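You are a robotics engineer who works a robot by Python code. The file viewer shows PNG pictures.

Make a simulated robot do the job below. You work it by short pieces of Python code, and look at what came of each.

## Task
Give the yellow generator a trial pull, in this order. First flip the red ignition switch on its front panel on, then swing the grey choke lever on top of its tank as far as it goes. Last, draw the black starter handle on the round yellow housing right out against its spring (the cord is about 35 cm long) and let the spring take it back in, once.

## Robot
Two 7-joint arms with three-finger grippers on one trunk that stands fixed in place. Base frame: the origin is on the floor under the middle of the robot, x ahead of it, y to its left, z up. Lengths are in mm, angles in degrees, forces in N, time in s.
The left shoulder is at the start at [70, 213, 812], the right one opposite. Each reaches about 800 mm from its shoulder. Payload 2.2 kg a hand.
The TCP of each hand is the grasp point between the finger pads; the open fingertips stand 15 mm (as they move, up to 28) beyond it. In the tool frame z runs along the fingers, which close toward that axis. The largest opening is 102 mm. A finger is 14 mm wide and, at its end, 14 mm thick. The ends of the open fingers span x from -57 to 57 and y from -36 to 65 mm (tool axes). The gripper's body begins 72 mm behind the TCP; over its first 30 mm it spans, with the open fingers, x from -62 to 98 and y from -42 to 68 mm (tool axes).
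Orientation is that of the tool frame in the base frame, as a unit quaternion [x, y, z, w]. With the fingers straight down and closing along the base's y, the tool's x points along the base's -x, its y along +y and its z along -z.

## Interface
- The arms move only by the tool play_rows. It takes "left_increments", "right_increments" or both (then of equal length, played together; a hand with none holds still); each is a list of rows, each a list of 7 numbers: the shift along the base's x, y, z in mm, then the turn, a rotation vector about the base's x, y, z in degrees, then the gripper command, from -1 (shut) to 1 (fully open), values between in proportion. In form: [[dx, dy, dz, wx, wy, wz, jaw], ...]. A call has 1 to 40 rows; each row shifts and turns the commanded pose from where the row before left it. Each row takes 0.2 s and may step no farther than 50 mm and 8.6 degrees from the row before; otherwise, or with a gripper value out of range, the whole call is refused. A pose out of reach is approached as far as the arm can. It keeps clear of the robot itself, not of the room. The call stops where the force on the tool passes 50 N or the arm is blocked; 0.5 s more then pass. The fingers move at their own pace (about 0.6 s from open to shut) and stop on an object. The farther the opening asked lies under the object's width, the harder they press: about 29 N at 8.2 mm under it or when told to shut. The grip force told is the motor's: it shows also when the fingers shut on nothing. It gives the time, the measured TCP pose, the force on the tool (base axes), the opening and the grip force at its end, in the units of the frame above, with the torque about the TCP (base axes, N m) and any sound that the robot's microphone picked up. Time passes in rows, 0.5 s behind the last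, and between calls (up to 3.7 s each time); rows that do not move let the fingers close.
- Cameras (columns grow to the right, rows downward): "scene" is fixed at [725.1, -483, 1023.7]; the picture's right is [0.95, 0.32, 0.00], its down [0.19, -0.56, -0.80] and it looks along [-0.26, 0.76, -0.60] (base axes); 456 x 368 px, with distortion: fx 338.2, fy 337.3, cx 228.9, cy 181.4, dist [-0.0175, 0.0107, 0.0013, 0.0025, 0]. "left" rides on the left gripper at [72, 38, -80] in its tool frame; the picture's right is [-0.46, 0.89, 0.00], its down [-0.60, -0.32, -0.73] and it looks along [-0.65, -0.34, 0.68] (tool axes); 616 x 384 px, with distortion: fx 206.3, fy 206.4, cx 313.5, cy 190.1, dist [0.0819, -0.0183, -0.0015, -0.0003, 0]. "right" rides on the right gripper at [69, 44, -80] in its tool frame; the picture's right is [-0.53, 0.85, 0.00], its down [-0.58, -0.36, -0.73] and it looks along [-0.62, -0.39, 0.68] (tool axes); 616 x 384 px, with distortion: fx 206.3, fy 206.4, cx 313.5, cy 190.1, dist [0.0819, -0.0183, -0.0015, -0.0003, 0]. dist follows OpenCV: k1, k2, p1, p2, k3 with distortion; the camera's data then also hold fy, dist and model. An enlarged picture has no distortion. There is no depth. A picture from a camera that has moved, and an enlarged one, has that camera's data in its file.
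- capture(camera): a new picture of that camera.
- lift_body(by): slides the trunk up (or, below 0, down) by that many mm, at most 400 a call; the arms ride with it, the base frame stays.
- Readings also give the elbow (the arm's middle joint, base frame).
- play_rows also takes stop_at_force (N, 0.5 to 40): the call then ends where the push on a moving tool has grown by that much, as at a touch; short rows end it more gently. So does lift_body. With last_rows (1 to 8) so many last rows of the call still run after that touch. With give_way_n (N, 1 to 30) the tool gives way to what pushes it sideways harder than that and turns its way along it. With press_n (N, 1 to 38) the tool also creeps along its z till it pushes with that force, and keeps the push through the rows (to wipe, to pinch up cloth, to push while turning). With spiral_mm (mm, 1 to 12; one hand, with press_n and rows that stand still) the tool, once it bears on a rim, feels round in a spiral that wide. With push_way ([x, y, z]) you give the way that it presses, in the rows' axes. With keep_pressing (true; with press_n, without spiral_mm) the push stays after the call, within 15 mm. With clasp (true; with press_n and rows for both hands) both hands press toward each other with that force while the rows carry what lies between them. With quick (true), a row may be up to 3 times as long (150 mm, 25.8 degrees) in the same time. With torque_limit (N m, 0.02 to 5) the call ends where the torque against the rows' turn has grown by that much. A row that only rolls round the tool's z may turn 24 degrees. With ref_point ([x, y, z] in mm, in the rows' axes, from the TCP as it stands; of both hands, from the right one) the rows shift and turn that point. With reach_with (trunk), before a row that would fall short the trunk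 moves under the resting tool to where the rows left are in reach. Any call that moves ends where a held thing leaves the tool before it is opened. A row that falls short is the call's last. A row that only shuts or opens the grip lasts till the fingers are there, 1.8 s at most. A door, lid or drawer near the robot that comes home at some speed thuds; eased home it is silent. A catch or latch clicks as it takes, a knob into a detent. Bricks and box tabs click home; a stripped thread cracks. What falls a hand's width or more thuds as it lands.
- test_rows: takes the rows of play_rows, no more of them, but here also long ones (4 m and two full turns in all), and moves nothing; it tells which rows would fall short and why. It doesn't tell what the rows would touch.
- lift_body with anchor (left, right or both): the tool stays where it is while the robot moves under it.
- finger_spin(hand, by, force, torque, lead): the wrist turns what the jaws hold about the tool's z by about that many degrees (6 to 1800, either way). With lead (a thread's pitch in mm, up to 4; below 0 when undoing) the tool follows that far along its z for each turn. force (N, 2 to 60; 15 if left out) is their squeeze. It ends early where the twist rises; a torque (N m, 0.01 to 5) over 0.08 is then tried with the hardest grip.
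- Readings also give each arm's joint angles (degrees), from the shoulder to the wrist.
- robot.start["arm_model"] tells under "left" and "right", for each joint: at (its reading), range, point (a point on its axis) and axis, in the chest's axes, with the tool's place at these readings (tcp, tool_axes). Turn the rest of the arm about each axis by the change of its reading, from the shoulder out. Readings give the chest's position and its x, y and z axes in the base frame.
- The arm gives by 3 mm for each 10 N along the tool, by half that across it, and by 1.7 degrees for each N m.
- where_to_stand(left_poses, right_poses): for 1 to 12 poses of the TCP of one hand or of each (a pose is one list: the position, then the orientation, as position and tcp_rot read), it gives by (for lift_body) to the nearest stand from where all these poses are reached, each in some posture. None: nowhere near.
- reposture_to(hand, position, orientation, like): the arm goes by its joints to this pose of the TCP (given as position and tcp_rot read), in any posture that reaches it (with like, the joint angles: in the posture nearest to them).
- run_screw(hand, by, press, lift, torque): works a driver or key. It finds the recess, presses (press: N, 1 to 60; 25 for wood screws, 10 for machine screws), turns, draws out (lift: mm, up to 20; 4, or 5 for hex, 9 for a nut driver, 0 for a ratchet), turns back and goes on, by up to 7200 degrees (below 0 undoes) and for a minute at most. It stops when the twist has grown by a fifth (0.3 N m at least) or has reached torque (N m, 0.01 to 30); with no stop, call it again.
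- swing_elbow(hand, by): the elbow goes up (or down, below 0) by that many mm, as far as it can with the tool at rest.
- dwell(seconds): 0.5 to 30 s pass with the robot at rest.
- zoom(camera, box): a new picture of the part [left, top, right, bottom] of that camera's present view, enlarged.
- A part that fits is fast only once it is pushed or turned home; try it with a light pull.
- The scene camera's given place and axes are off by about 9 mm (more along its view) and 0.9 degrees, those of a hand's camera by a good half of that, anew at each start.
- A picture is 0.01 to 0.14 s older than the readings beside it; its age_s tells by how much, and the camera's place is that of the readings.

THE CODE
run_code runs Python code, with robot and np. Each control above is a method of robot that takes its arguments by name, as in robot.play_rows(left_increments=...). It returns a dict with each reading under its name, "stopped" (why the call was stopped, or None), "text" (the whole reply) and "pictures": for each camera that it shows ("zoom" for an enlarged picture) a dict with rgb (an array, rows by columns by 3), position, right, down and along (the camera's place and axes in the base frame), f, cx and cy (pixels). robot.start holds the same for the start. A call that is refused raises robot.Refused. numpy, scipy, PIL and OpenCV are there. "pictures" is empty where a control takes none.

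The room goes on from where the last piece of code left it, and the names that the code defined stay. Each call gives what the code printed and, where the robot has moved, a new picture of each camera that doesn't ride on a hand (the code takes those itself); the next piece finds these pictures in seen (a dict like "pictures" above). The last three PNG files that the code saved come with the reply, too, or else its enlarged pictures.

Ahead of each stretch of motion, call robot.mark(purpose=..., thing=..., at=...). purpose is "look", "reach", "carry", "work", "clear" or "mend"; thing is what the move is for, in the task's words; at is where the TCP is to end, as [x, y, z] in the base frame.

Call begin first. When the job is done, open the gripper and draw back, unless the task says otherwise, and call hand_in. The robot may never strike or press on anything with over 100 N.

Request:
begin()

```text
The code runs in /workdir/runs/start0.
clock: 0.0
left_position: [396.0, 361.3, 807.7]
left_tcp_rot: [0.0, 1.0, 0.0, 0.0]
left_wrist_force: [0.3, -0.5, 0.3]
left_wrist_torque: [0.01, 0.02, -0.01]
left_finger_gap: 100.2
left_grip_force: 0.1
left_joint angles: [-12.9, 124.0, 28.2, 100.8, 124.9, -94.6, 24.6]
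left_elbow: [132.9, 459.5, 977.8]
right_position: [468.2, -92.9, 750.6]
right_tcp_rot: [0.0, 1.0, 0.0, 0.0]
right_wrist_force: [-0.3, 0.1, 0.1]
right_wrist_torque: [0.01, -0.02, 0.01]
right_finger_gap: 99.3
right_grip_force: 0.0
right_joint angles: [101.0, 27.4, -76.1, 92.6, -78.8, 108.3, -111.8]
right_elbow: [346.0, -326.3, 874.7]
trunk travel left (down, up): [-349.0, 591.0]
chest position: [-0.5, -0.6, 812.6]
chest axes: [[1.0, 0.0, 0.0], [0.0, 1.0, 0.0], [0.0, 0.0, 1.0]]
at 0 s; pictures: scene
```

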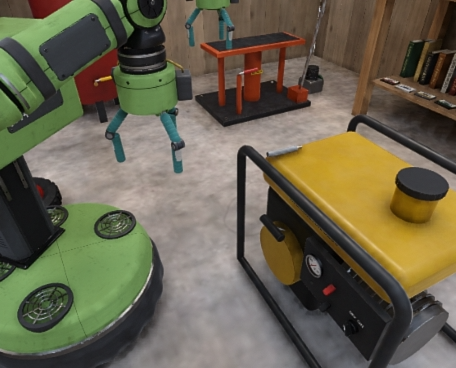

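```python
import json
print(robot.start.keys())
print(robot.start['arm_model'])
p=robot.start['pictures']['scene']
print({k:v for k,v in p.items() if k!='rgb'})
from PIL import Image
z=robot.zoom(camera='scene',box=[228,110,456,368])
Image.fromarray(z['pictures']['zoom']['rgb']).save('z0.png')
print(z['text'])
for c in ['left','right']:
    r=robot.capture(camera=c)
    globals()['cap0_'+c]=r['pictures'][c]
    Image.fromarray(r['pictures'][c]['rgb']).save(c+'.png')
    print({k:v for k,v in r['pictures'][c].items() if k!='rgb'})
```

```text
dict_keys(['stopped', 'text', 'clock', 'left_position', 'left_tcp_rot', 'left_wrist_force', 'left_wrist_torque', 'left_finger_gap', 'left_grip_force', 'left_joint angles', 'left_elbow', 'right_position', 'right_tcp_rot', 'right_wrist_force', 'right_wrist_torque', 'right_finger_gap', 'right_grip_force', 'right_joint angles', 'right_elbow', 'trunk travel left (down, up)', 'chest position', 'chest axes', 'pictures', 'arm_model'])
{'left': {'at': [-12.92, 124.0, 28.24, 100.75, 124.87, -94.6, 24.59], 'range': [[-66.0, 170.0], [-23.0, 147.0], [-147.0, 147.0], [2.0, 144.0], [-164.0, 164.0], [-115.0, 115.0], [-172.0, 172.0]], 'point': [[70.0, 146.2, 0.0], [70.0, 213.3, 0.0], [81.3, 288.3, 49.3], [134.9, 455.7, 169.7], [224.3, 440.8, 193.2], [395.9, 362.3, 208.4], [395.9, 362.3, 153.4]], 'axis': [[0.0, -1.0, 0.0], [0.9747, 0.0, -0.2237], [-0.1251, -0.8291, -0.545], [0.2977, 0.4926, -0.8177], [-0.9065, 0.4146, -0.0803], [-0.4159, -0.9094, -0.0001], [-0.0001, -0.0001, 1.0]], 'slides': [False, False, False, False, False, False, False], 'tcp': [395.9, 362.3, -5.1], 'tool_axes': [[-1.0, -0.0001, -0.0001], [-0.0001, 1.0, 0.0001], [0.0001, 0.0001, -1.0]]}, 'right': {'at': [101.04, 27.41, -76.06, 92.61, -78.79, 108.29, -111.76], 'range': [[-66.0, 170.0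], [-23.0, 147.0], [-147.0, 147.0], [2.0, 144.0], [-164.0, 164.0], [-115.0, 115.0], [-172.0, 172.0]], 'point': [[70.0, -146.2, 0.0], [70.0, -213.3, 0.0], [148.8, -254.9, 15.4], [344.1, -327.4, 60.5], [401.0, -260.9, 93.8], [467.7, -94.0, 153.2], [467.7, -94.0, 98.2]], 'axis': [[0.0, -1.0, 0.0], [0.1915, 0.0, -0.9815], [0.8713, -0.4604, 0.17], [-0.2948, -0.2139, 0.9313], [0.3523, 0.8817, 0.314], [-0.9286, 0.3711, 0.0], [0.0001, 0.0002, -1.0]], 'slides': [False, False, False, False, False, False, False], 'tcp': [467.7, -94.0, -60.3], 'tool_axes': [[-1.0, 0.0004, -0.0001], [0.0004, 1.0, 0.0002], [0.0001, 0.0002, -1.0]]}}
{'position': array([ 725.1, -483. , 1023.7]), 'right': array([0.9467, 0.3222, 0.    ]), 'down': array([ 0.1921, -0.5643, -0.8029]), 'along': array([-0.2587,  0.7601, -0.5961]), 'f': 338.2, 'cx': 228.9, 'cy': 181.4, 'fy': 337.3, 'dist': array([-0.0175,  0.0107,  0.0013,  0.0025,  0.    ]), 'model': 'radial', 'age_s': 0.023}
1.44 times; it has an f, cx and cy of its own
{'position': array([324.6, 399.2, 886.9]), 'right': array([0.4648, 0.8854, 0.0016]), 'down': array([ 0.6034, -0.3181,  0.7312]), 'along': array([ 0.6479, -0.3389, -0.6821]), 'f': 206.3, 'cx': 313.5, 'cy': 190.1, 'fy': 206.4, 'dist': array([ 0.0819, -0.0183, -0.0015, -0.0003,  0.    ]), 'model': 'radial', 'age_s': 0.037}
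{'position': array([399.4, -50.4, 832.2]), 'right': array([5.355e-01, 8.446e-01, 7.000e-04]), 'down': array([ 0.5752, -0.3653,  0.7319]), 'along': array([ 0.6184, -0.3915, -0.6814]), 'f': 206.3, 'cx': 313.5, 'cy': 190.1, 'fy': 206.4, 'dist': array([ 0.0819, -0.0183, -0.0015, -0.0003,  0.    ]), 'model': 'radial', 'age_s': 0.042}
at 0 s; pictures: z0.png, left.png, right.png
```

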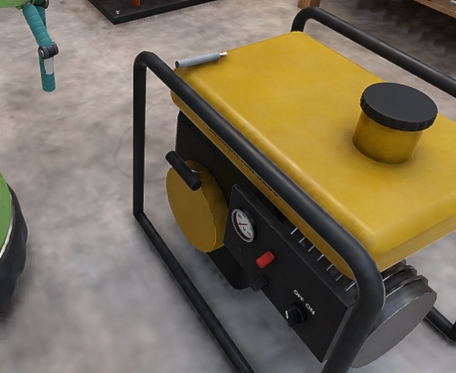

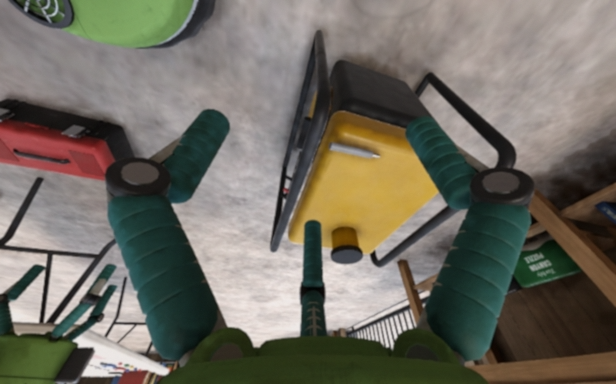

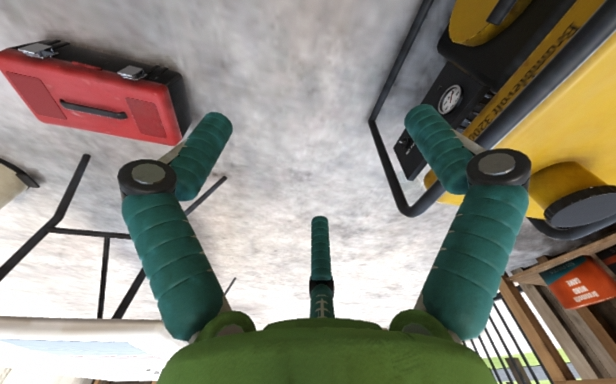

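```python
def Z(cam,box,name):
    z=robot.zoom(camera=cam,box=box)
    p=z['pictures']['zoom']
    im=Image.fromarray(p['rgb'])
    im=im.resize((im.width*2,im.height*2),Image.LANCZOS)
    im.save(name+'.png')
    print(name,z['text'],p['rgb'].shape,{k:v for k,v in p.items() if k!='rgb'})
    return p
zs1=Z('scene',[295,250,385,345],'zs1')
zs2=Z('scene',[250,125,326,186],'zs2')
zs3=Z('scene',[245,200,335,290],'zs3')
```

```text
zs1 3.90 times; it has an f, cx and cy of its own (373, 456, 3) {'position': array([ 725.1, -483. , 1023.7]), 'right': array([0.9467, 0.3222, 0.    ]), 'down': array([ 0.1921, -0.5643, -0.8029]), 'along': array([-0.2587,  0.7601, -0.5961]), 'f': 1319.3, 'cx': -205.1, 'cy': -268.2, 'age_s': 0.023}
zs2 6.00 times; it has an f, cx and cy of its own (373, 456, 3) {'position': array([ 725.1, -483. , 1023.7]), 'right': array([0.9467, 0.3222, 0.    ]), 'down': array([ 0.1921, -0.5643, -0.8029]), 'along': array([-0.2587,  0.7601, -0.5961]), 'f': 2028.0, 'cx': -126.5, 'cy': 342.3, 'age_s': 0.023}
zs3 4.12 times; it has an f, cx and cy of its own (373, 456, 3) {'position': array([ 725.1, -483. , 1023.7]), 'right': array([0.9467, 0.3222, 0.    ]), 'down': array([ 0.1921, -0.5643, -0.8029]), 'along': array([-0.2587,  0.7601, -0.5961]), 'f': 1394.9, 'cx': -23.6, 'cy': -76.9, 'age_s': 0.023}
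at 0 s; pictures: zs1.png, zs2.png, zs3.png
```

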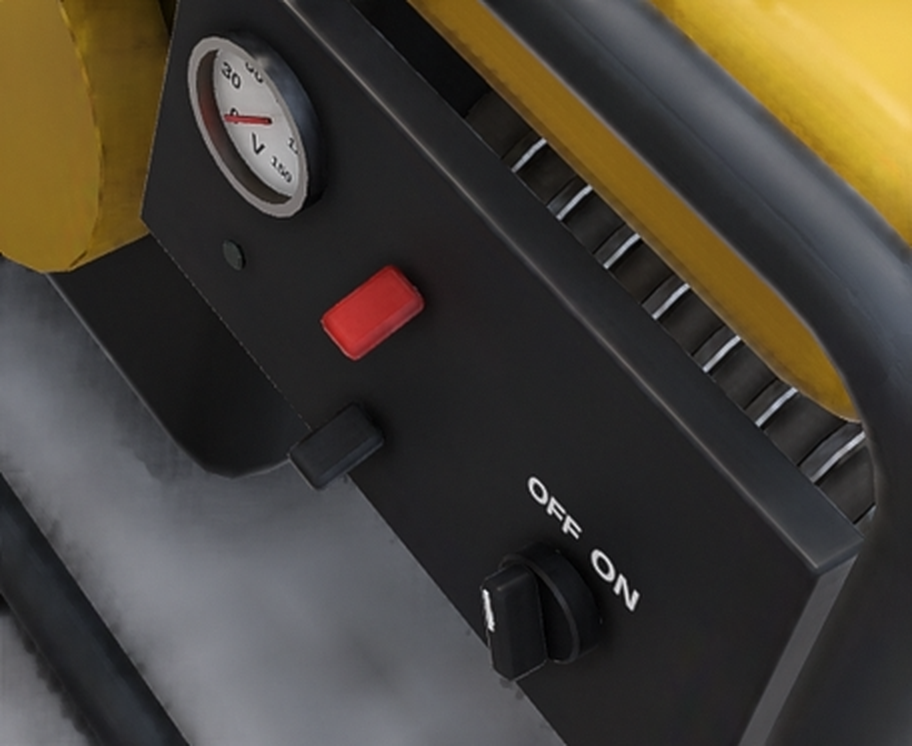

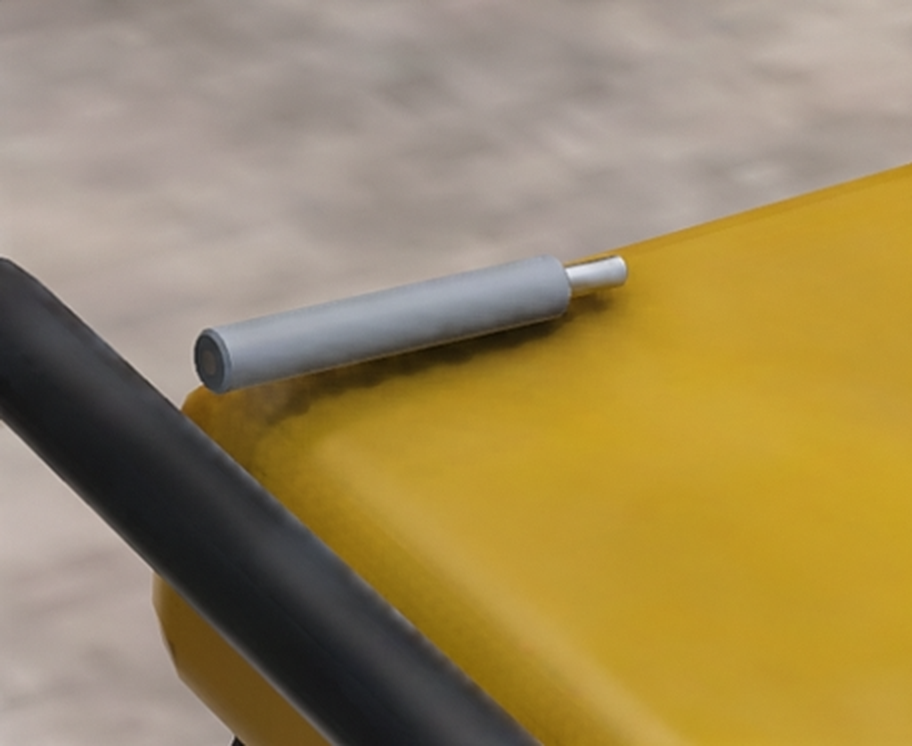

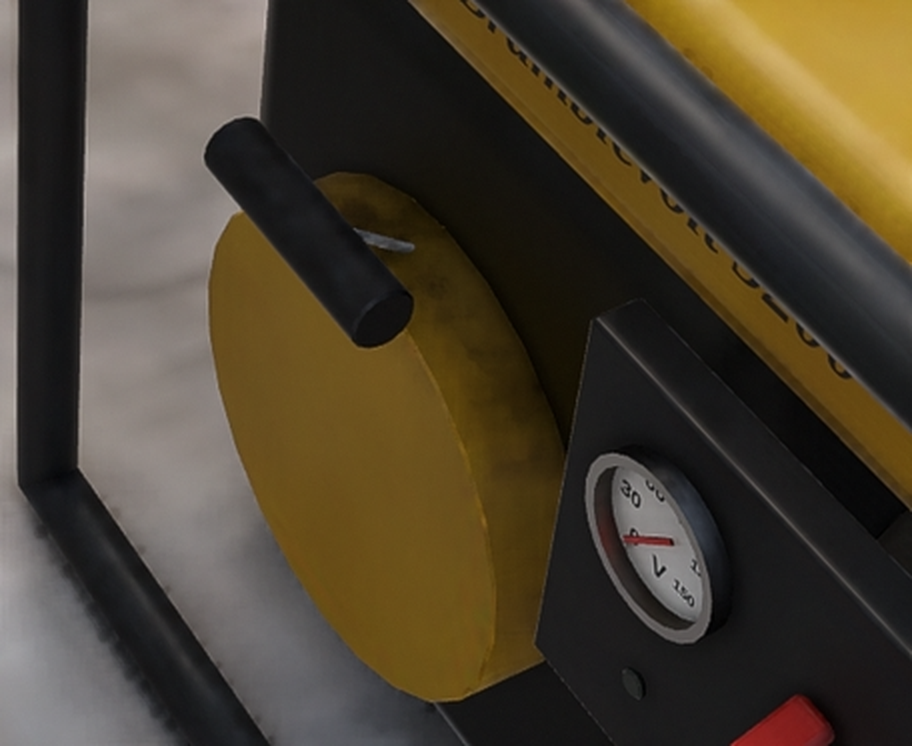

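```python
zl1=Z('left',[300,115,410,185],'zl1')
zl2=Z('left',[230,20,520,280],'zl2')
zr1=Z('right',[360,0,616,230],'zr1')
```

```text
zl1 5.56 times; it has an f, cx and cy of its own (385, 616, 3) {'position': array([324.6, 399.2, 886.9]), 'right': array([0.4648, 0.8854, 0.0016]), 'down': array([ 0.6034, -0.3181,  0.7312]), 'along': array([ 0.6479, -0.3389, -0.6821]), 'f': 1147.1, 'cx': 81.5, 'cy': 412.3, 'age_s': 0.037}
zl2 1.54 times; it has an f, cx and cy of its own (385, 616, 3) {'position': array([324.6, 399.2, 886.9]), 'right': array([0.4648, 0.8854, 0.0016]), 'down': array([ 0.6034, -0.3181,  0.7312]), 'along': array([ 0.6479, -0.3389, -0.6821]), 'f': 317.8, 'cx': 221.1, 'cy': 249.0, 'age_s': 0.037}
zr1 1.76 times; it has an f, cx and cy of its own (385, 616, 3) {'position': array([399.4, -50.4, 832.2]), 'right': array([5.355e-01, 8.446e-01, 7.000e-04]), 'down': array([ 0.5752, -0.3653,  0.7319]), 'along': array([ 0.6184, -0.3915, -0.6814]), 'f': 362.2, 'cx': 95.5, 'cy': 315.3, 'age_s': 0.042}
at 0 s; pictures: zl1.png, zl2.png, zr1.png
```

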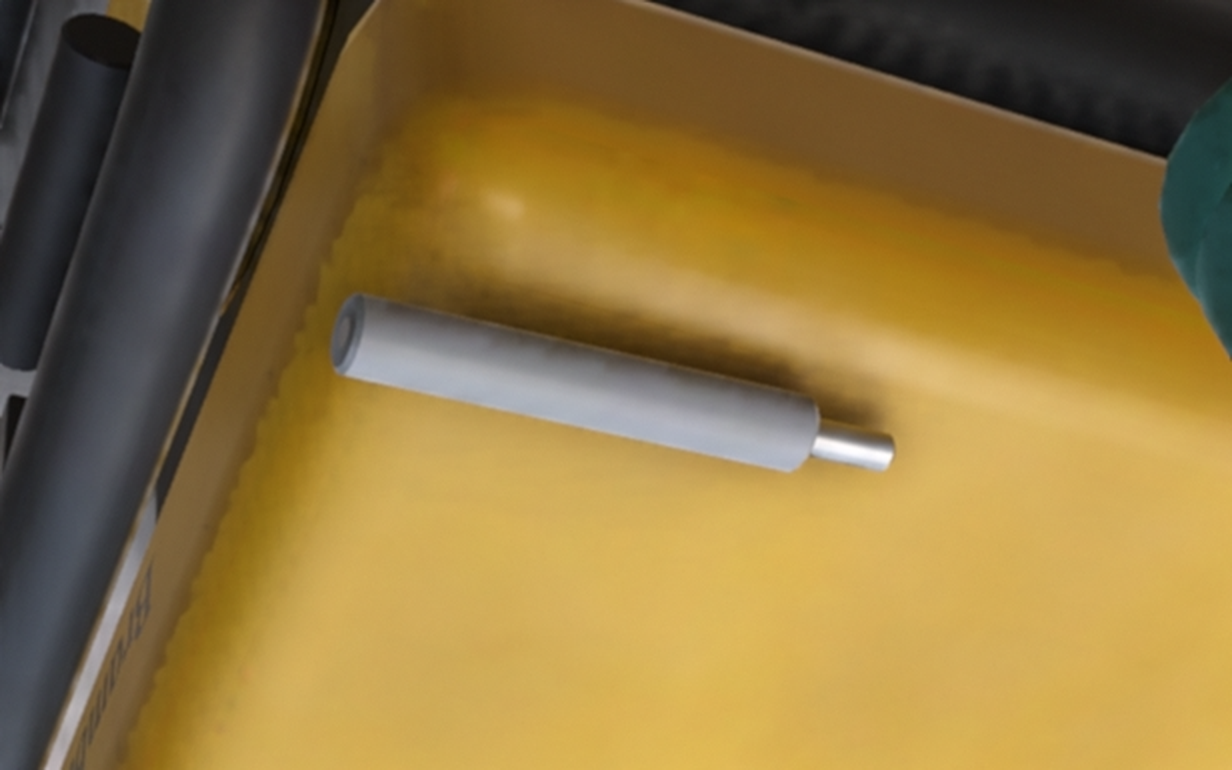

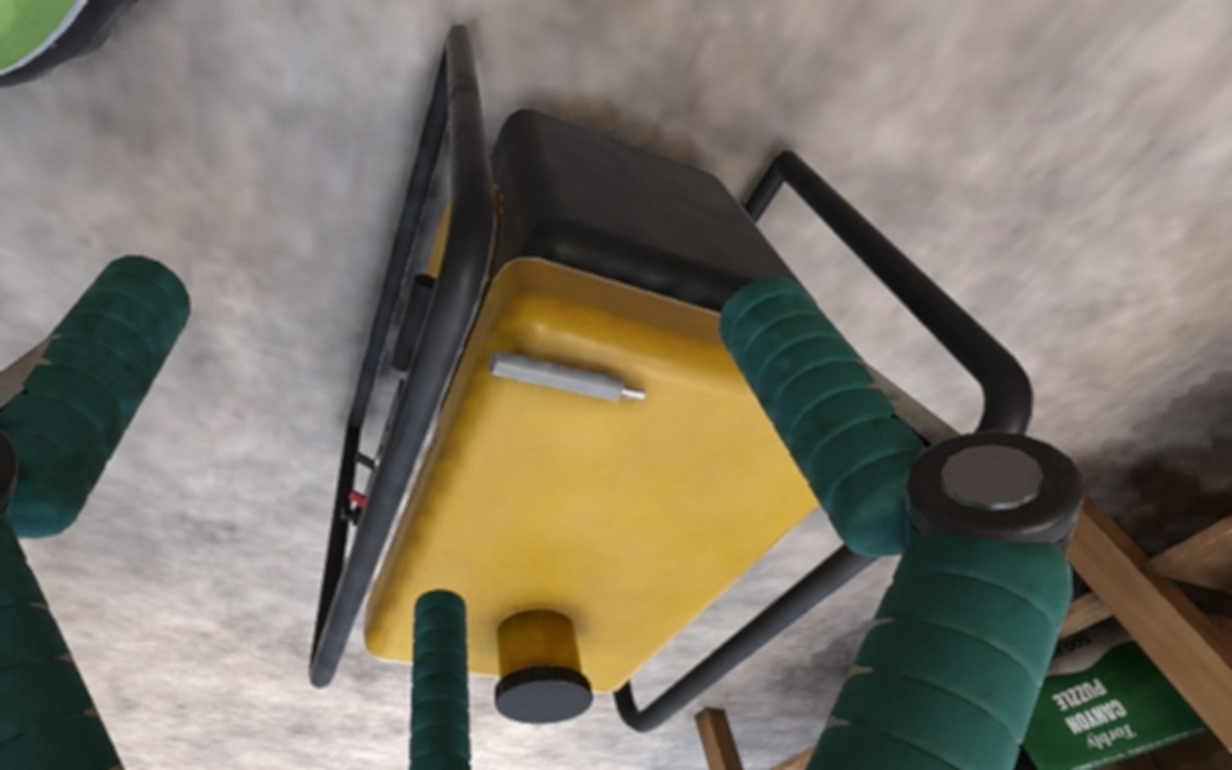

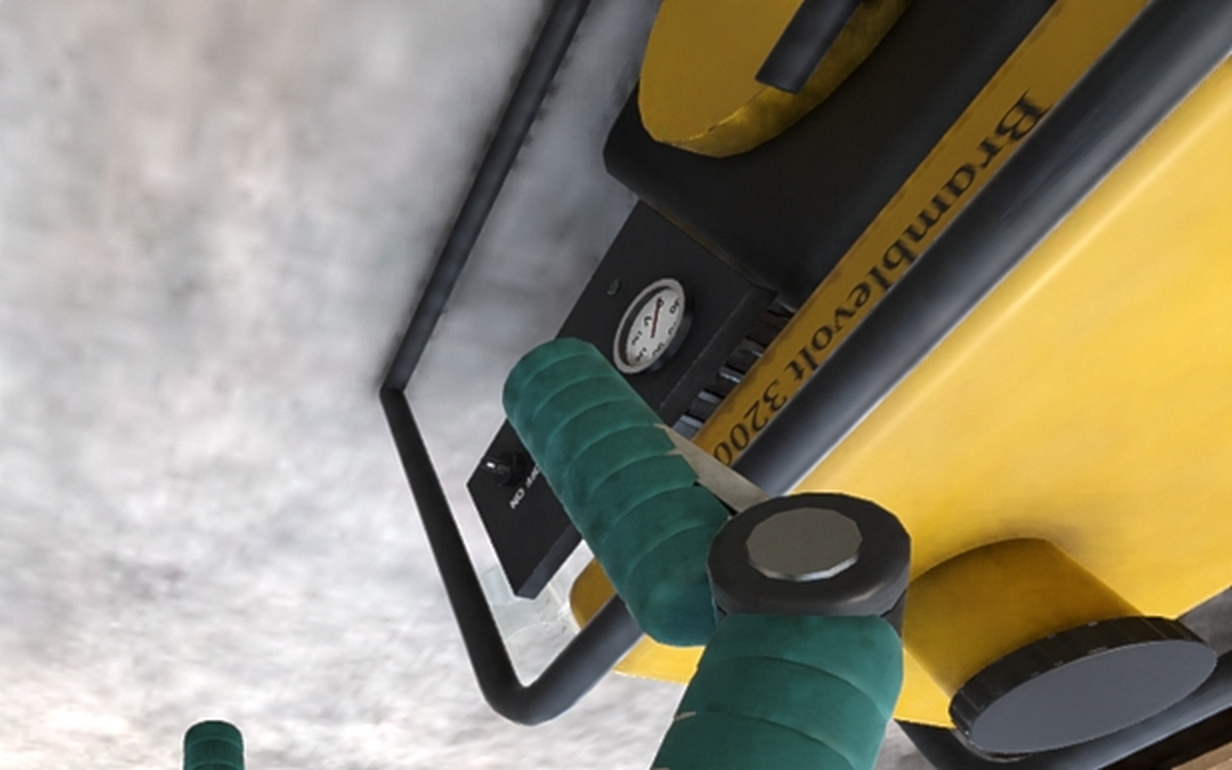

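```python
import cv2
np.set_printoptions(precision=1,suppress=True)
def ray(p,u,v,s=2):
    u=(u+.5)/s-.5; v=(v+.5)/s-.5
    if 'dist' in p:
        K=np.array([[p['f'],0,p['cx']],[0,p.get('fy',p['f']),p['cy']],[0,0,1]])
        x,y=cv2.undistortPoints(np.array([[[u,v]]],float),K,np.array(p['dist']))[0,0]
    else:
        x=(u-p['cx'])/p['f']; y=(v-p['cy'])/p['f']
    d=p['right']*x+p['down']*y+p['along']
    return np.array(p['position'],float),d/np.linalg.norm(d)
def tri(*rs):
    A=np.zeros((3,3));b=np.zeros(3)
    for o,d in rs:
        M=np.eye(3)-np.outer(d,d);A+=M;b+=M@o
    X=np.linalg.solve(A,b)
    return X,[round(float(np.linalg.norm(np.cross(X-o,d))),1) for o,d in rs]
def proj(p,X,s=2):
    d=np.array(X,float)-p['position']
    x=d@p['right']/(d@p['along']);y=d@p['down']/(d@p['along'])
    if 'dist' in p:
        k1,k2,p1,p2,k3=p['dist'];r2=x*x+y*y
        x,y=x*(1+k1*r2+k2*r2*r2)+2*p1*x*y+p2*(r2+2*x*x),y*(1+k1*r2+k2*r2*r2)+p1*(r2+2*y*y)+2*p2*x*y
    return np.array([(x*p['f']+p['cx']+.5)*s-.5,(y*p.get('fy',p['f'])+p['cy']+.5)*s-.5])
def onz(r,z):
    o,d=r;return o+d*(z-o[2])/d[2]
print('lever tip',tri(ray(zs2,209,361),ray(zl1,345,335)))
print('lever pivot',tri(ray(zs2,624,270),ray(zl1,888,453)))
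print('lever grip end',tri(ray(zs2,560,286),ray(zl1,806,435)))
print('handle left end',tri(ray(zs3,234,146),ray(zl1,101,42)))
print('handle right end',tri(ray(zs3,383,319),ray(zl1,15,352),ray(zr1,776,82)))
print('gauge',tri(ray(zs3,650,548),ray(zr1,649,326)))
print('knob',tri(ray(zs1,497,630),ray(zr1,490,468)))
print('panel top right corner',tri(ray(zs1,817,573),ray(zr1,516,594)))
print('panel top left corner',tri(ray(zs3,594,320),ray(zr1,758,286)))
print('panel bot left corner',tri(ray(zs3,536,645),ray(zr1,640,200)))
print('led',tri(ray(zs3,632,684),ray(zr1,612,287)))
print('red',tri(ray(zs1,338,338),ray(zl2,351,498)))
print('floor corner', onz(ray(zl2,457,35),12), onz(ray(robot.start['pictures']['scene'],241,257,1),12), onz(ray(zr1,392,390),12))
zl3=Z('left',[265,165,315,215],'zl3')
zl4=Z('left',[275,100,335,160],'zl4')
```

```text
lever tip (array([567.6, 311.7, 521.2]), [0.5, 0.5])
lever pivot (array([651.1, 396.1, 513.6]), [1.2, 1.2])
lever grip end (array([637.9, 382.5, 514.4]), [1.0, 1.0])
handle left end (array([579.7, 250.3, 338.5]), [2.5, 2.5])
handle right end (array([648.7, 180.8, 338.2]), [3.9, 1.1, 4.8])
gauge (array([744.6,  94.2, 359.4]), [4.0, 4.0])
knob (array([835.4, -24.4, 316.7]), [3.6, 3.6])
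panel top right corner (array([894.9, -44.1, 407.6]), [4.8, 4.8])
panel top left corner (array([716.5, 134.6, 407.8]), [2.7, 2.7])
panel bot left corner (array([717.3, 133.3, 254.3]), [3.9, 3.9])
led (array([747.8,  96.2, 292.7]), [4.9, 4.9])
red (array([781. ,  34. , 351.8]), [1.4, 1.4])
floor corner [481.8 336.6  12. ] [488.  358.1  12. ] [909.5 -82.5  12. ]
zl3 7.72 times; it has an f, cx and cy of its own (385, 616, 3) {'position': array([324.6, 399.2, 886.9]), 'right': array([0.5, 0.9, 0. ]), 'down': array([ 0.6, -0.3,  0.7]), 'along': array([ 0.6, -0.3, -0.7]), 'f': 1592.9, 'cx': 488.8, 'cy': 193.0, 'age_s': 0.037}
zl4 6.56 times; it has an f, cx and cy of its own (385, 616, 3) {'position': array([324.6, 399.2, 886.9]), 'right': array([0.5, 0.9, 0. ]), 'down': array([ 0.6, -0.3,  0.7]), 'along': array([ 0.6, -0.3, -0.7]), 'f': 1353.9, 'cx': 363.1, 'cy': 581.5, 'age_s': 0.037}
at 0 s; pictures: zl3.png, zl4.png
```

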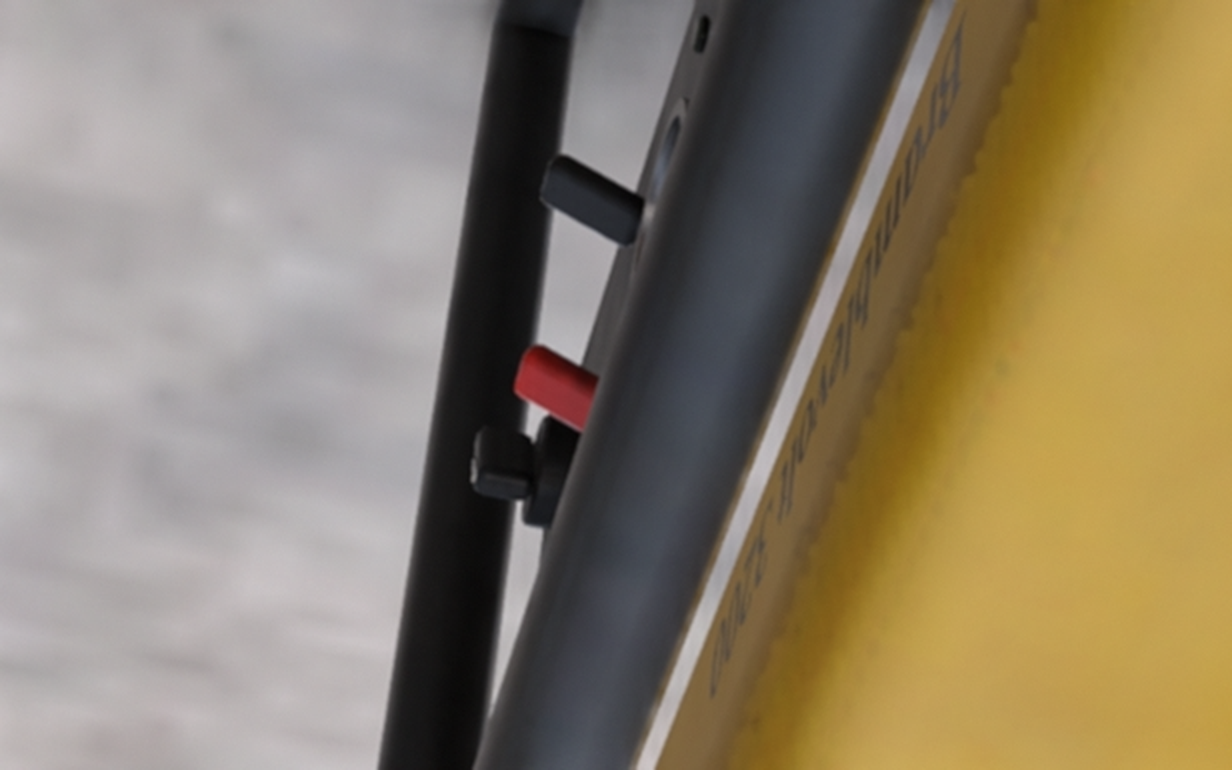

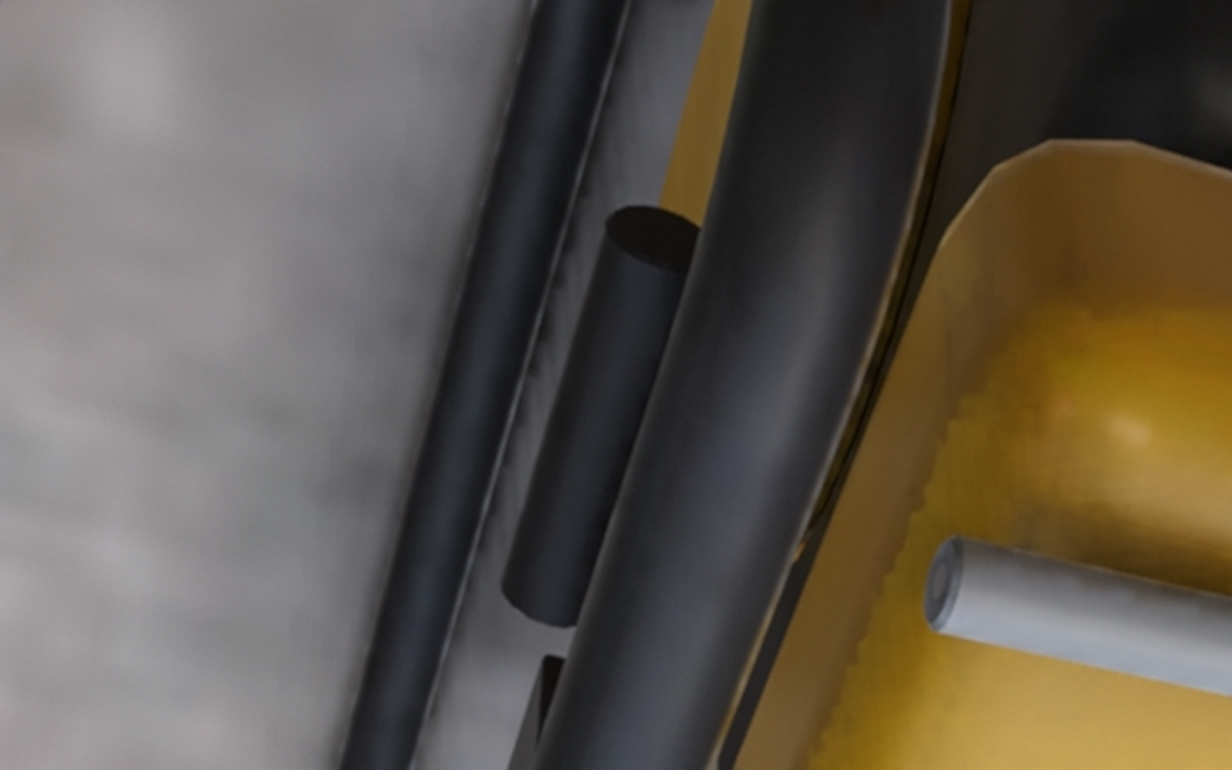

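```python
U=np.array([1,-1,0])/2**.5; W=np.array([1,1,0])/2**.5; ZZ=np.array([0,0,1.])
G=np.array([U,W,ZZ])
def g(X): return G@np.array(X,float)
def gb(x): return G.T@np.array(x,float)
def onplane(r,n,c):
    o,d=r;return o+d*(c-o@n)/(d@n)
print('cord',g(onplane(ray(zs3,308,232),U,282)),g(onplane(ray(zs3,357,236),U,282)),g(onplane(ray(zs3,413,247),U,282)))
print('red tip',g(tri(ray(zs1,338,338),ray(zl3,527,370))[0]))
print('black tip',g(tri(ray(zs1,304,470),ray(zl3,551,180))[0]))
print('knob tip',g(tri(ray(zs1,495,630),ray(zl3,477,460))[0]))
for uv in [(356,358),(424,305),(322,320),(390,266),(354,345),(418,293)]:
    print(uv,g(onplane(ray(zs1,*uv),U,537)),g(onplane(ray(zs1,*uv),U,520)))
zs4=Z('scene',[228,130,340,222],'zs4')
zs5=Z('scene',[255,210,300,246],'zs5')
zs6=Z('scene',[315,278,345,302],'zs6')
```

```text
cord [282.  590.2 338.4] [282.  611.5 327.3] [282.  636.9 310.7]
red tip [526.5 578.  348.4]
black tip [526.8 578.2 280.3]
knob tip [605.  577.  312.2]
(356, 358) [537.  577.  353.7] [520.  598.7 317.8]
(424, 305) [537.  599.6 365.1] [520.  622.5 329.8]
(322, 320) [537.  558.4 383.5] [520.  579.1 349.2]
(390, 266) [537.  580.1 395.1] [520.  602.  361.4]
(354, 345) [537.  574.5 361.5] [520.  596.1 326. ]
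(418, 293) [537.  595.4 373.4] [520.  618.1 338.5]
zs4 4.03 times; it has an f, cx and cy of its own (373, 456, 3) {'position': array([ 725.1, -483. , 1023.7]), 'right': array([0.9, 0.3, 0. ]), 'down': array([ 0.2, -0.6, -0.8]), 'along': array([-0.3,  0.8, -0.6]), 'f': 1363.9, 'cx': 5.8, 'cy': 208.3, 'age_s': 0.023}
zs5 10.14 times; it has an f, cx and cy of its own (373, 456, 3) {'position': array([ 725.1, -483. , 1023.7]), 'right': array([0.9, 0.3, 0. ]), 'down': array([ 0.2, -0.6, -0.8]), 'along': array([-0.3,  0.8, -0.6]), 'f': 3430.6, 'cx': -264.7, 'cy': -287.3, 'age_s': 0.023}
zs6 15.19 times; it has an f, cx and cy of its own (373, 456, 3) {'position': array([ 725.1, -483. , 1023.7]), 'right': array([0.9, 0.3, 0. ]), 'down': array([ 0.2, -0.6, -0.8]), 'along': array([-0.3,  0.8, -0.6]), 'f': 5136.6, 'cx': -1305.8, 'cy': -1467.2, 'age_s': 0.023}
at 0 s; pictures: zs4.png, zs5.png, zs6.png
```

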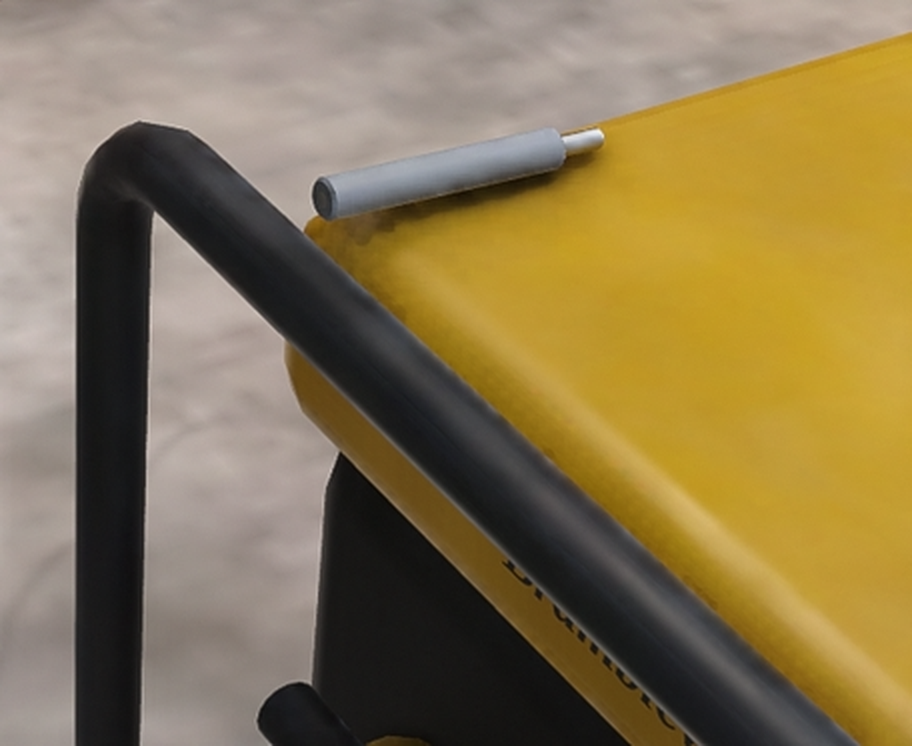

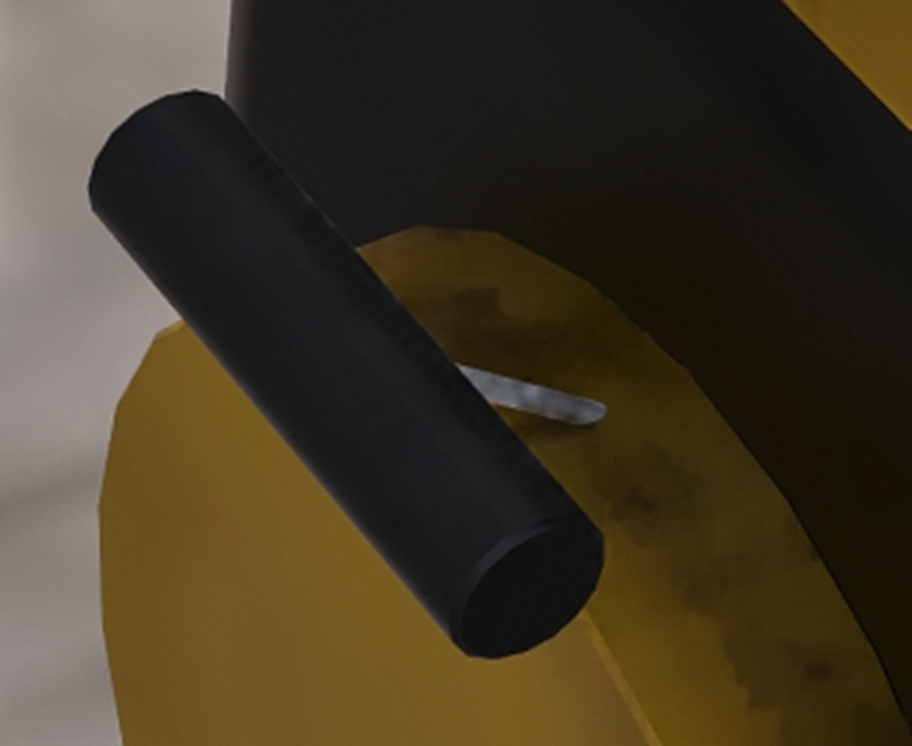

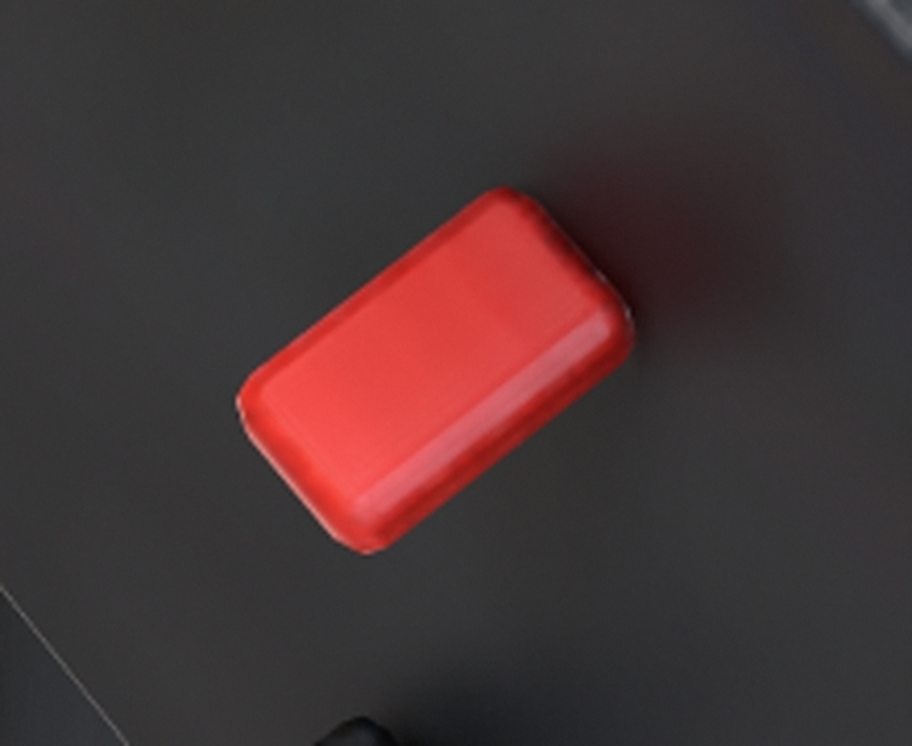

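```python
from scipy.spatial.transform import Rotation as Rot, Slerp
# top rail: line along U; each camera gives a (b,z) line
def bzline(r):
    o,d=r;o=g(o);d=g(d);return o[1:],d[1:]/np.linalg.norm(d[1:])
def tri2(*ls):
    A=np.zeros((2,2));b=np.zeros(2)
    for o,d in ls:
        M=np.eye(2)-np.outer(d,d);A+=M;b+=M@o
    X=np.linalg.solve(A,b);return X,[round(float(abs((X-o)[0]*d[1]-(X-o)[1]*d[0])),1) for o,d in ls]
print('rail',tri2(bzline(ray(zs4,500,470)),bzline(ray(zl4,680,560)),bzline(ray(zr1,1000,250))))
print('housing front top',g(onplane(ray(zs5,500,480),U,282)), g(tri(ray(zs3,440,700),ray(zr1,645,128))[0]))
def Rt(yaw,pitch,roll=0):
    # tool z at heading yaw, pitched down by pitch; tool y up
    y_,p_=np.radians([yaw,pitch])
    h=np.array([np.cos(y_),np.sin(y_),0])
    z=h*np.cos(p_)-ZZ*np.sin(p_); y=h*np.sin(p_)+ZZ*np.cos(p_); x=np.cross(y,z)
    return Rot.from_matrix(np.array([x,y,z]).T)*Rot.from_euler('z',roll,degrees=True)
def pose(p,R): return [float(v) for v in p]+[float(v) for v in R.as_quat()]
for yaw in (20,30,35,45):
  for pitch in (0,10,20):
    R=Rt(yaw,pitch);z=R.as_matrix()[:,2]
    ps=[pose(gb([527,592,zz])-25*z,R) for zz in (320,362)]
    print(yaw,pitch,robot.where_to_stand(right_poses=ps)['text'])
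D=gb([0,-np.cos(np.radians(30)),.5]);H=gb([282,587,338])
for pitch in (30,45):
    print(pitch,robot.where_to_stand(right_poses=[pose(H+D*s,Rt(45,pitch)) for s in (0,120,240,360)])['text'])
```

```text
rail (array([578. , 532.9]), [1.8, 0.4, 1.5])
housing front top [282.  620.  303.9] [380.  600.3 194.3]
20 0 by: None
20 10 by: -300.0
20 20 by: -300.0
30 0 by: None
30 10 by: None
30 20 by: None
35 0 by: None
35 10 by: None
35 20 by: None
45 0 by: None
45 10 by: None
45 20 by: None
30 by: -300.0
45 by: -300.0
at 0 s; pictures: scene
```

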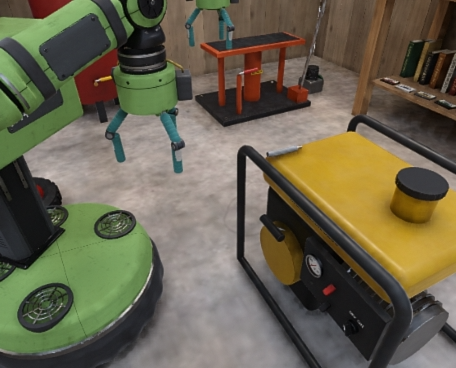

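```python
AM=robot.start['arm_model']
def fk(hand,q,chest):
    m=AM[hand];Rm=np.eye(3);t=np.zeros(3);pts=[]
    for i in range(7):
        p=np.array(m['point'][i]);ax=np.array(m['axis'][i]);ax=ax/np.linalg.norm(ax)
        pts.append(Rm@p+t+chest)
        r=Rot.from_rotvec(ax*np.radians(q[i]-m['at'][i])).as_matrix()
        t=t+Rm@(p-r@p);Rm=Rm@r
    return Rm@np.array(m['tcp'])+t+chest, Rm@np.array(m['tool_axes']).T, np.array(pts)
for q4 in (2,10,20,30,45,60,92,120,144):
    q=list(AM['right']['at']);q[3]=q4
    _,_,pts=fk('right',q,np.zeros(3));print(q4,np.linalg.norm(pts[5]-pts[1]))
for yaw in (10,15,20,25,30,45):
  for pitch in (10,15,20,25,30):
    R=Rt(yaw,pitch);z=R.as_matrix()[:,2]
    wr=gb([527,585,328])-(20+213.5)*z
    ps=[pose(gb([527,585,zz])-20*z,R) for zz in (325,364)]
    print(yaw,pitch,[round(np.linalg.norm(wr-np.array([70,-213.3,812.6+h]))) for h in (-240,-260,-280,-300,-340)],robot.where_to_stand(right_poses=ps)['text'])
```

```text
2 580.9771493313757
10 582.8655193238029
20 581.2392248007341
30 575.196388587399
45 557.9613735819987
60 531.197446835785
92 444.58018855370506
120 340.3726150970449
144 234.92032470511955
10 10 [572, 565, 559, 554, 545] by: None
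10 15 [570, 563, 558, 553, 546] by: -300.0
10 20 [569, 564, 559, 555, 549] by: None
10 25 [571, 567, 563, 559, 554] by: None
10 30 [576, 572, 569, 566, 562] by: None
15 10 [569, 562, 556, 550, 541] by: -300.0
15 15 [566, 560, 555, 550, 542] by: -300.0
15 20 [566, 561, 556, 552, 546] by: -300.0
15 25 [568, 564, 560, 556, 551] by: None
15 30 [573, 569, 566, 563, 559] by: None
20 10 [568, 561, 555, 549, 540] by: -300.0
20 15 [565, 559, 554, 549, 541] by: -300.0
20 20 [565, 560, 555, 551, 545] by: -300.0
20 25 [568, 563, 559, 555, 550] by: None
20 30 [572, 568, 565, 562, 559] by: None
25 10 [569, 563, 556, 551, 542] by: -300.0
25 15 [567, 561, 555, 550, 543] by: -300.0
25 20 [567, 561, 556, 552, 546] by: -300.0
25 25 [569, 564, 560, 556, 552] by: None
25 30 [574, 569, 566, 563, 560] by: None
30 10 [573, 566, 560, 555, 546] by: None
30 15 [570, 564, 559, 554, 546] by: None
30 20 [570, 565, 560, 556, 550] by: None
30 25 [572, 567, 563, 560, 555] by: None
30 30 [577, 573, 569, 567, 563] by: None
45 10 [597, 591, 585, 579, 571] by: None
45 15 [594, 588, 583, 578, 571] by: None
45 20 [593, 588, 583, 579, 574] by: None
45 25 [594, 590, 586, 583, 578] by: None
45 30 [598, 594, 591, 588, 585] by: None
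at 0 s; pictures: scene
```

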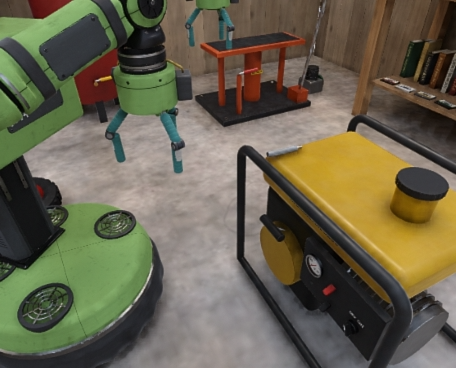

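```python
def st(r,h):
    return np.array(r[h+'_position']),Rot.from_quat(r[h+'_tcp_rot'])
def show(r,hs=('left','right')):
    print('t',r['clock'],'stopped',r['stopped'],'chest',r.get('chest position'))
    for h in hs:
        print(h,r[h+'_position'],'g',g(r[h+'_position']),r[h+'_tcp_rot'],'F',r[h+'_wrist_force'],'Fg',g(r[h+'_wrist_force']),'T',r[h+'_wrist_torque'],'gap',r[h+'_finger_gap'],r[h+'_grip_force'],'q',r[h+'_joint angles'],'elbow',r[h+'_elbow'])
    ex=[k for k in r if k not in robot.start]
    for k in ex: print(k,r[k])
def ZP(cam,X,half,name,pic=None):
    pic=pic or robot.capture(camera=cam)['pictures'][cam]
    u,v=proj(pic,X,1);H_,W_=pic['rgb'].shape[:2];hv=half*H_/W_
    return Z(cam,[int(max(0,u-half)),int(max(0,v-hv)),int(min(W_,u+half)),int(min(H_,v+hv))],name)
robot.mark(purpose='reach',thing='red ignition switch',at=[468,-93,451])
r=robot.lift_body(by=-165);show(r)
r=robot.lift_body(by=-135,anchor='left');show(r)
last=r
zl5=ZP('left',[610,354,517],70,'zl5')
for c in ['left','right']:
    pc=robot.capture(camera=c)['pictures'][c];globals()['cap1_'+c]=pc
    Image.fromarray(pc['rgb']).resize((1232,768),Image.LANCZOS).save(c+'.png')
```

```text
t 2.5 stopped None chest [1.2, -0.4, 647.0]
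left [395.8, 362.4, 643.4] g [ 23.6 536.1 643.4] [0.0, 1.0, 0.0, 0.0] F [0.0, 0.0, 0.3] Fg [0.  0.  0.3] T [0.01, 0.01, 0.0] gap 100.2 0.0 q [-12.8, 124.1, 28.1, 100.7, 125.0, -94.6, 24.5] elbow [135.4, 452.3, 817.5]
right [467.9, -94.2, 587.4] g [397.5 264.2 587.4] [0.0, 1.0, 0.0, 0.0] F [-0.5, -0.4, -0.1] Fg [-0.1 -0.6 -0.1] T [0.0, 0.02, 0.02] gap 99.3 0.0 q [101.2, 27.4, -76.1, 92.6, -78.7, 108.3, -111.8] elbow [343.0, -328.1, 706.2]
t 5.3 stopped None chest [-0.1, 0.1, 513.1]
left [395.6, 361.8, 642.6] g [ 23.9 535.6 642.6] [0.0, 1.0, 0.0, 0.0] F [0.1, 0.7, -0.6] Fg [-0.4  0.6 -0.6] T [0.03, -0.03, -0.01] gap 100.2 0.0 q [-13.5, 137.6, 35.0, 74.6, 133.8, -111.7, 14.3] elbow [145.8, 405.7, 735.7]
right [467.3, -94.5, 451.6] g [397.3 263.6 451.6] [0.0, 1.0, 0.0, 0.0] F [0.3, -0.2, -0.2] Fg [ 0.4  0.1 -0.2] T [0.0, 0.0, -0.01] gap 99.3 0.1 q [101.0, 27.4, -76.1, 92.7, -78.8, 108.2, -111.7] elbow [343.0, -330.8, 573.6]
zl5 4.45 times; it has an f, cx and cy of its own (385, 616, 3) {'position': array([324.1, 399.8, 722. ]), 'right': array([ 0.5,  0.9, -0. ]), 'down': array([ 0.6, -0.3,  0.7]), 'along': array([ 0.6, -0.3, -0.7]), 'f': 917.9, 'cx': 63.9, 'cy': 93.7, 'age_s': 0.049}
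at 5 s; pictures: scene, zl5.png, left.png, right.png
```

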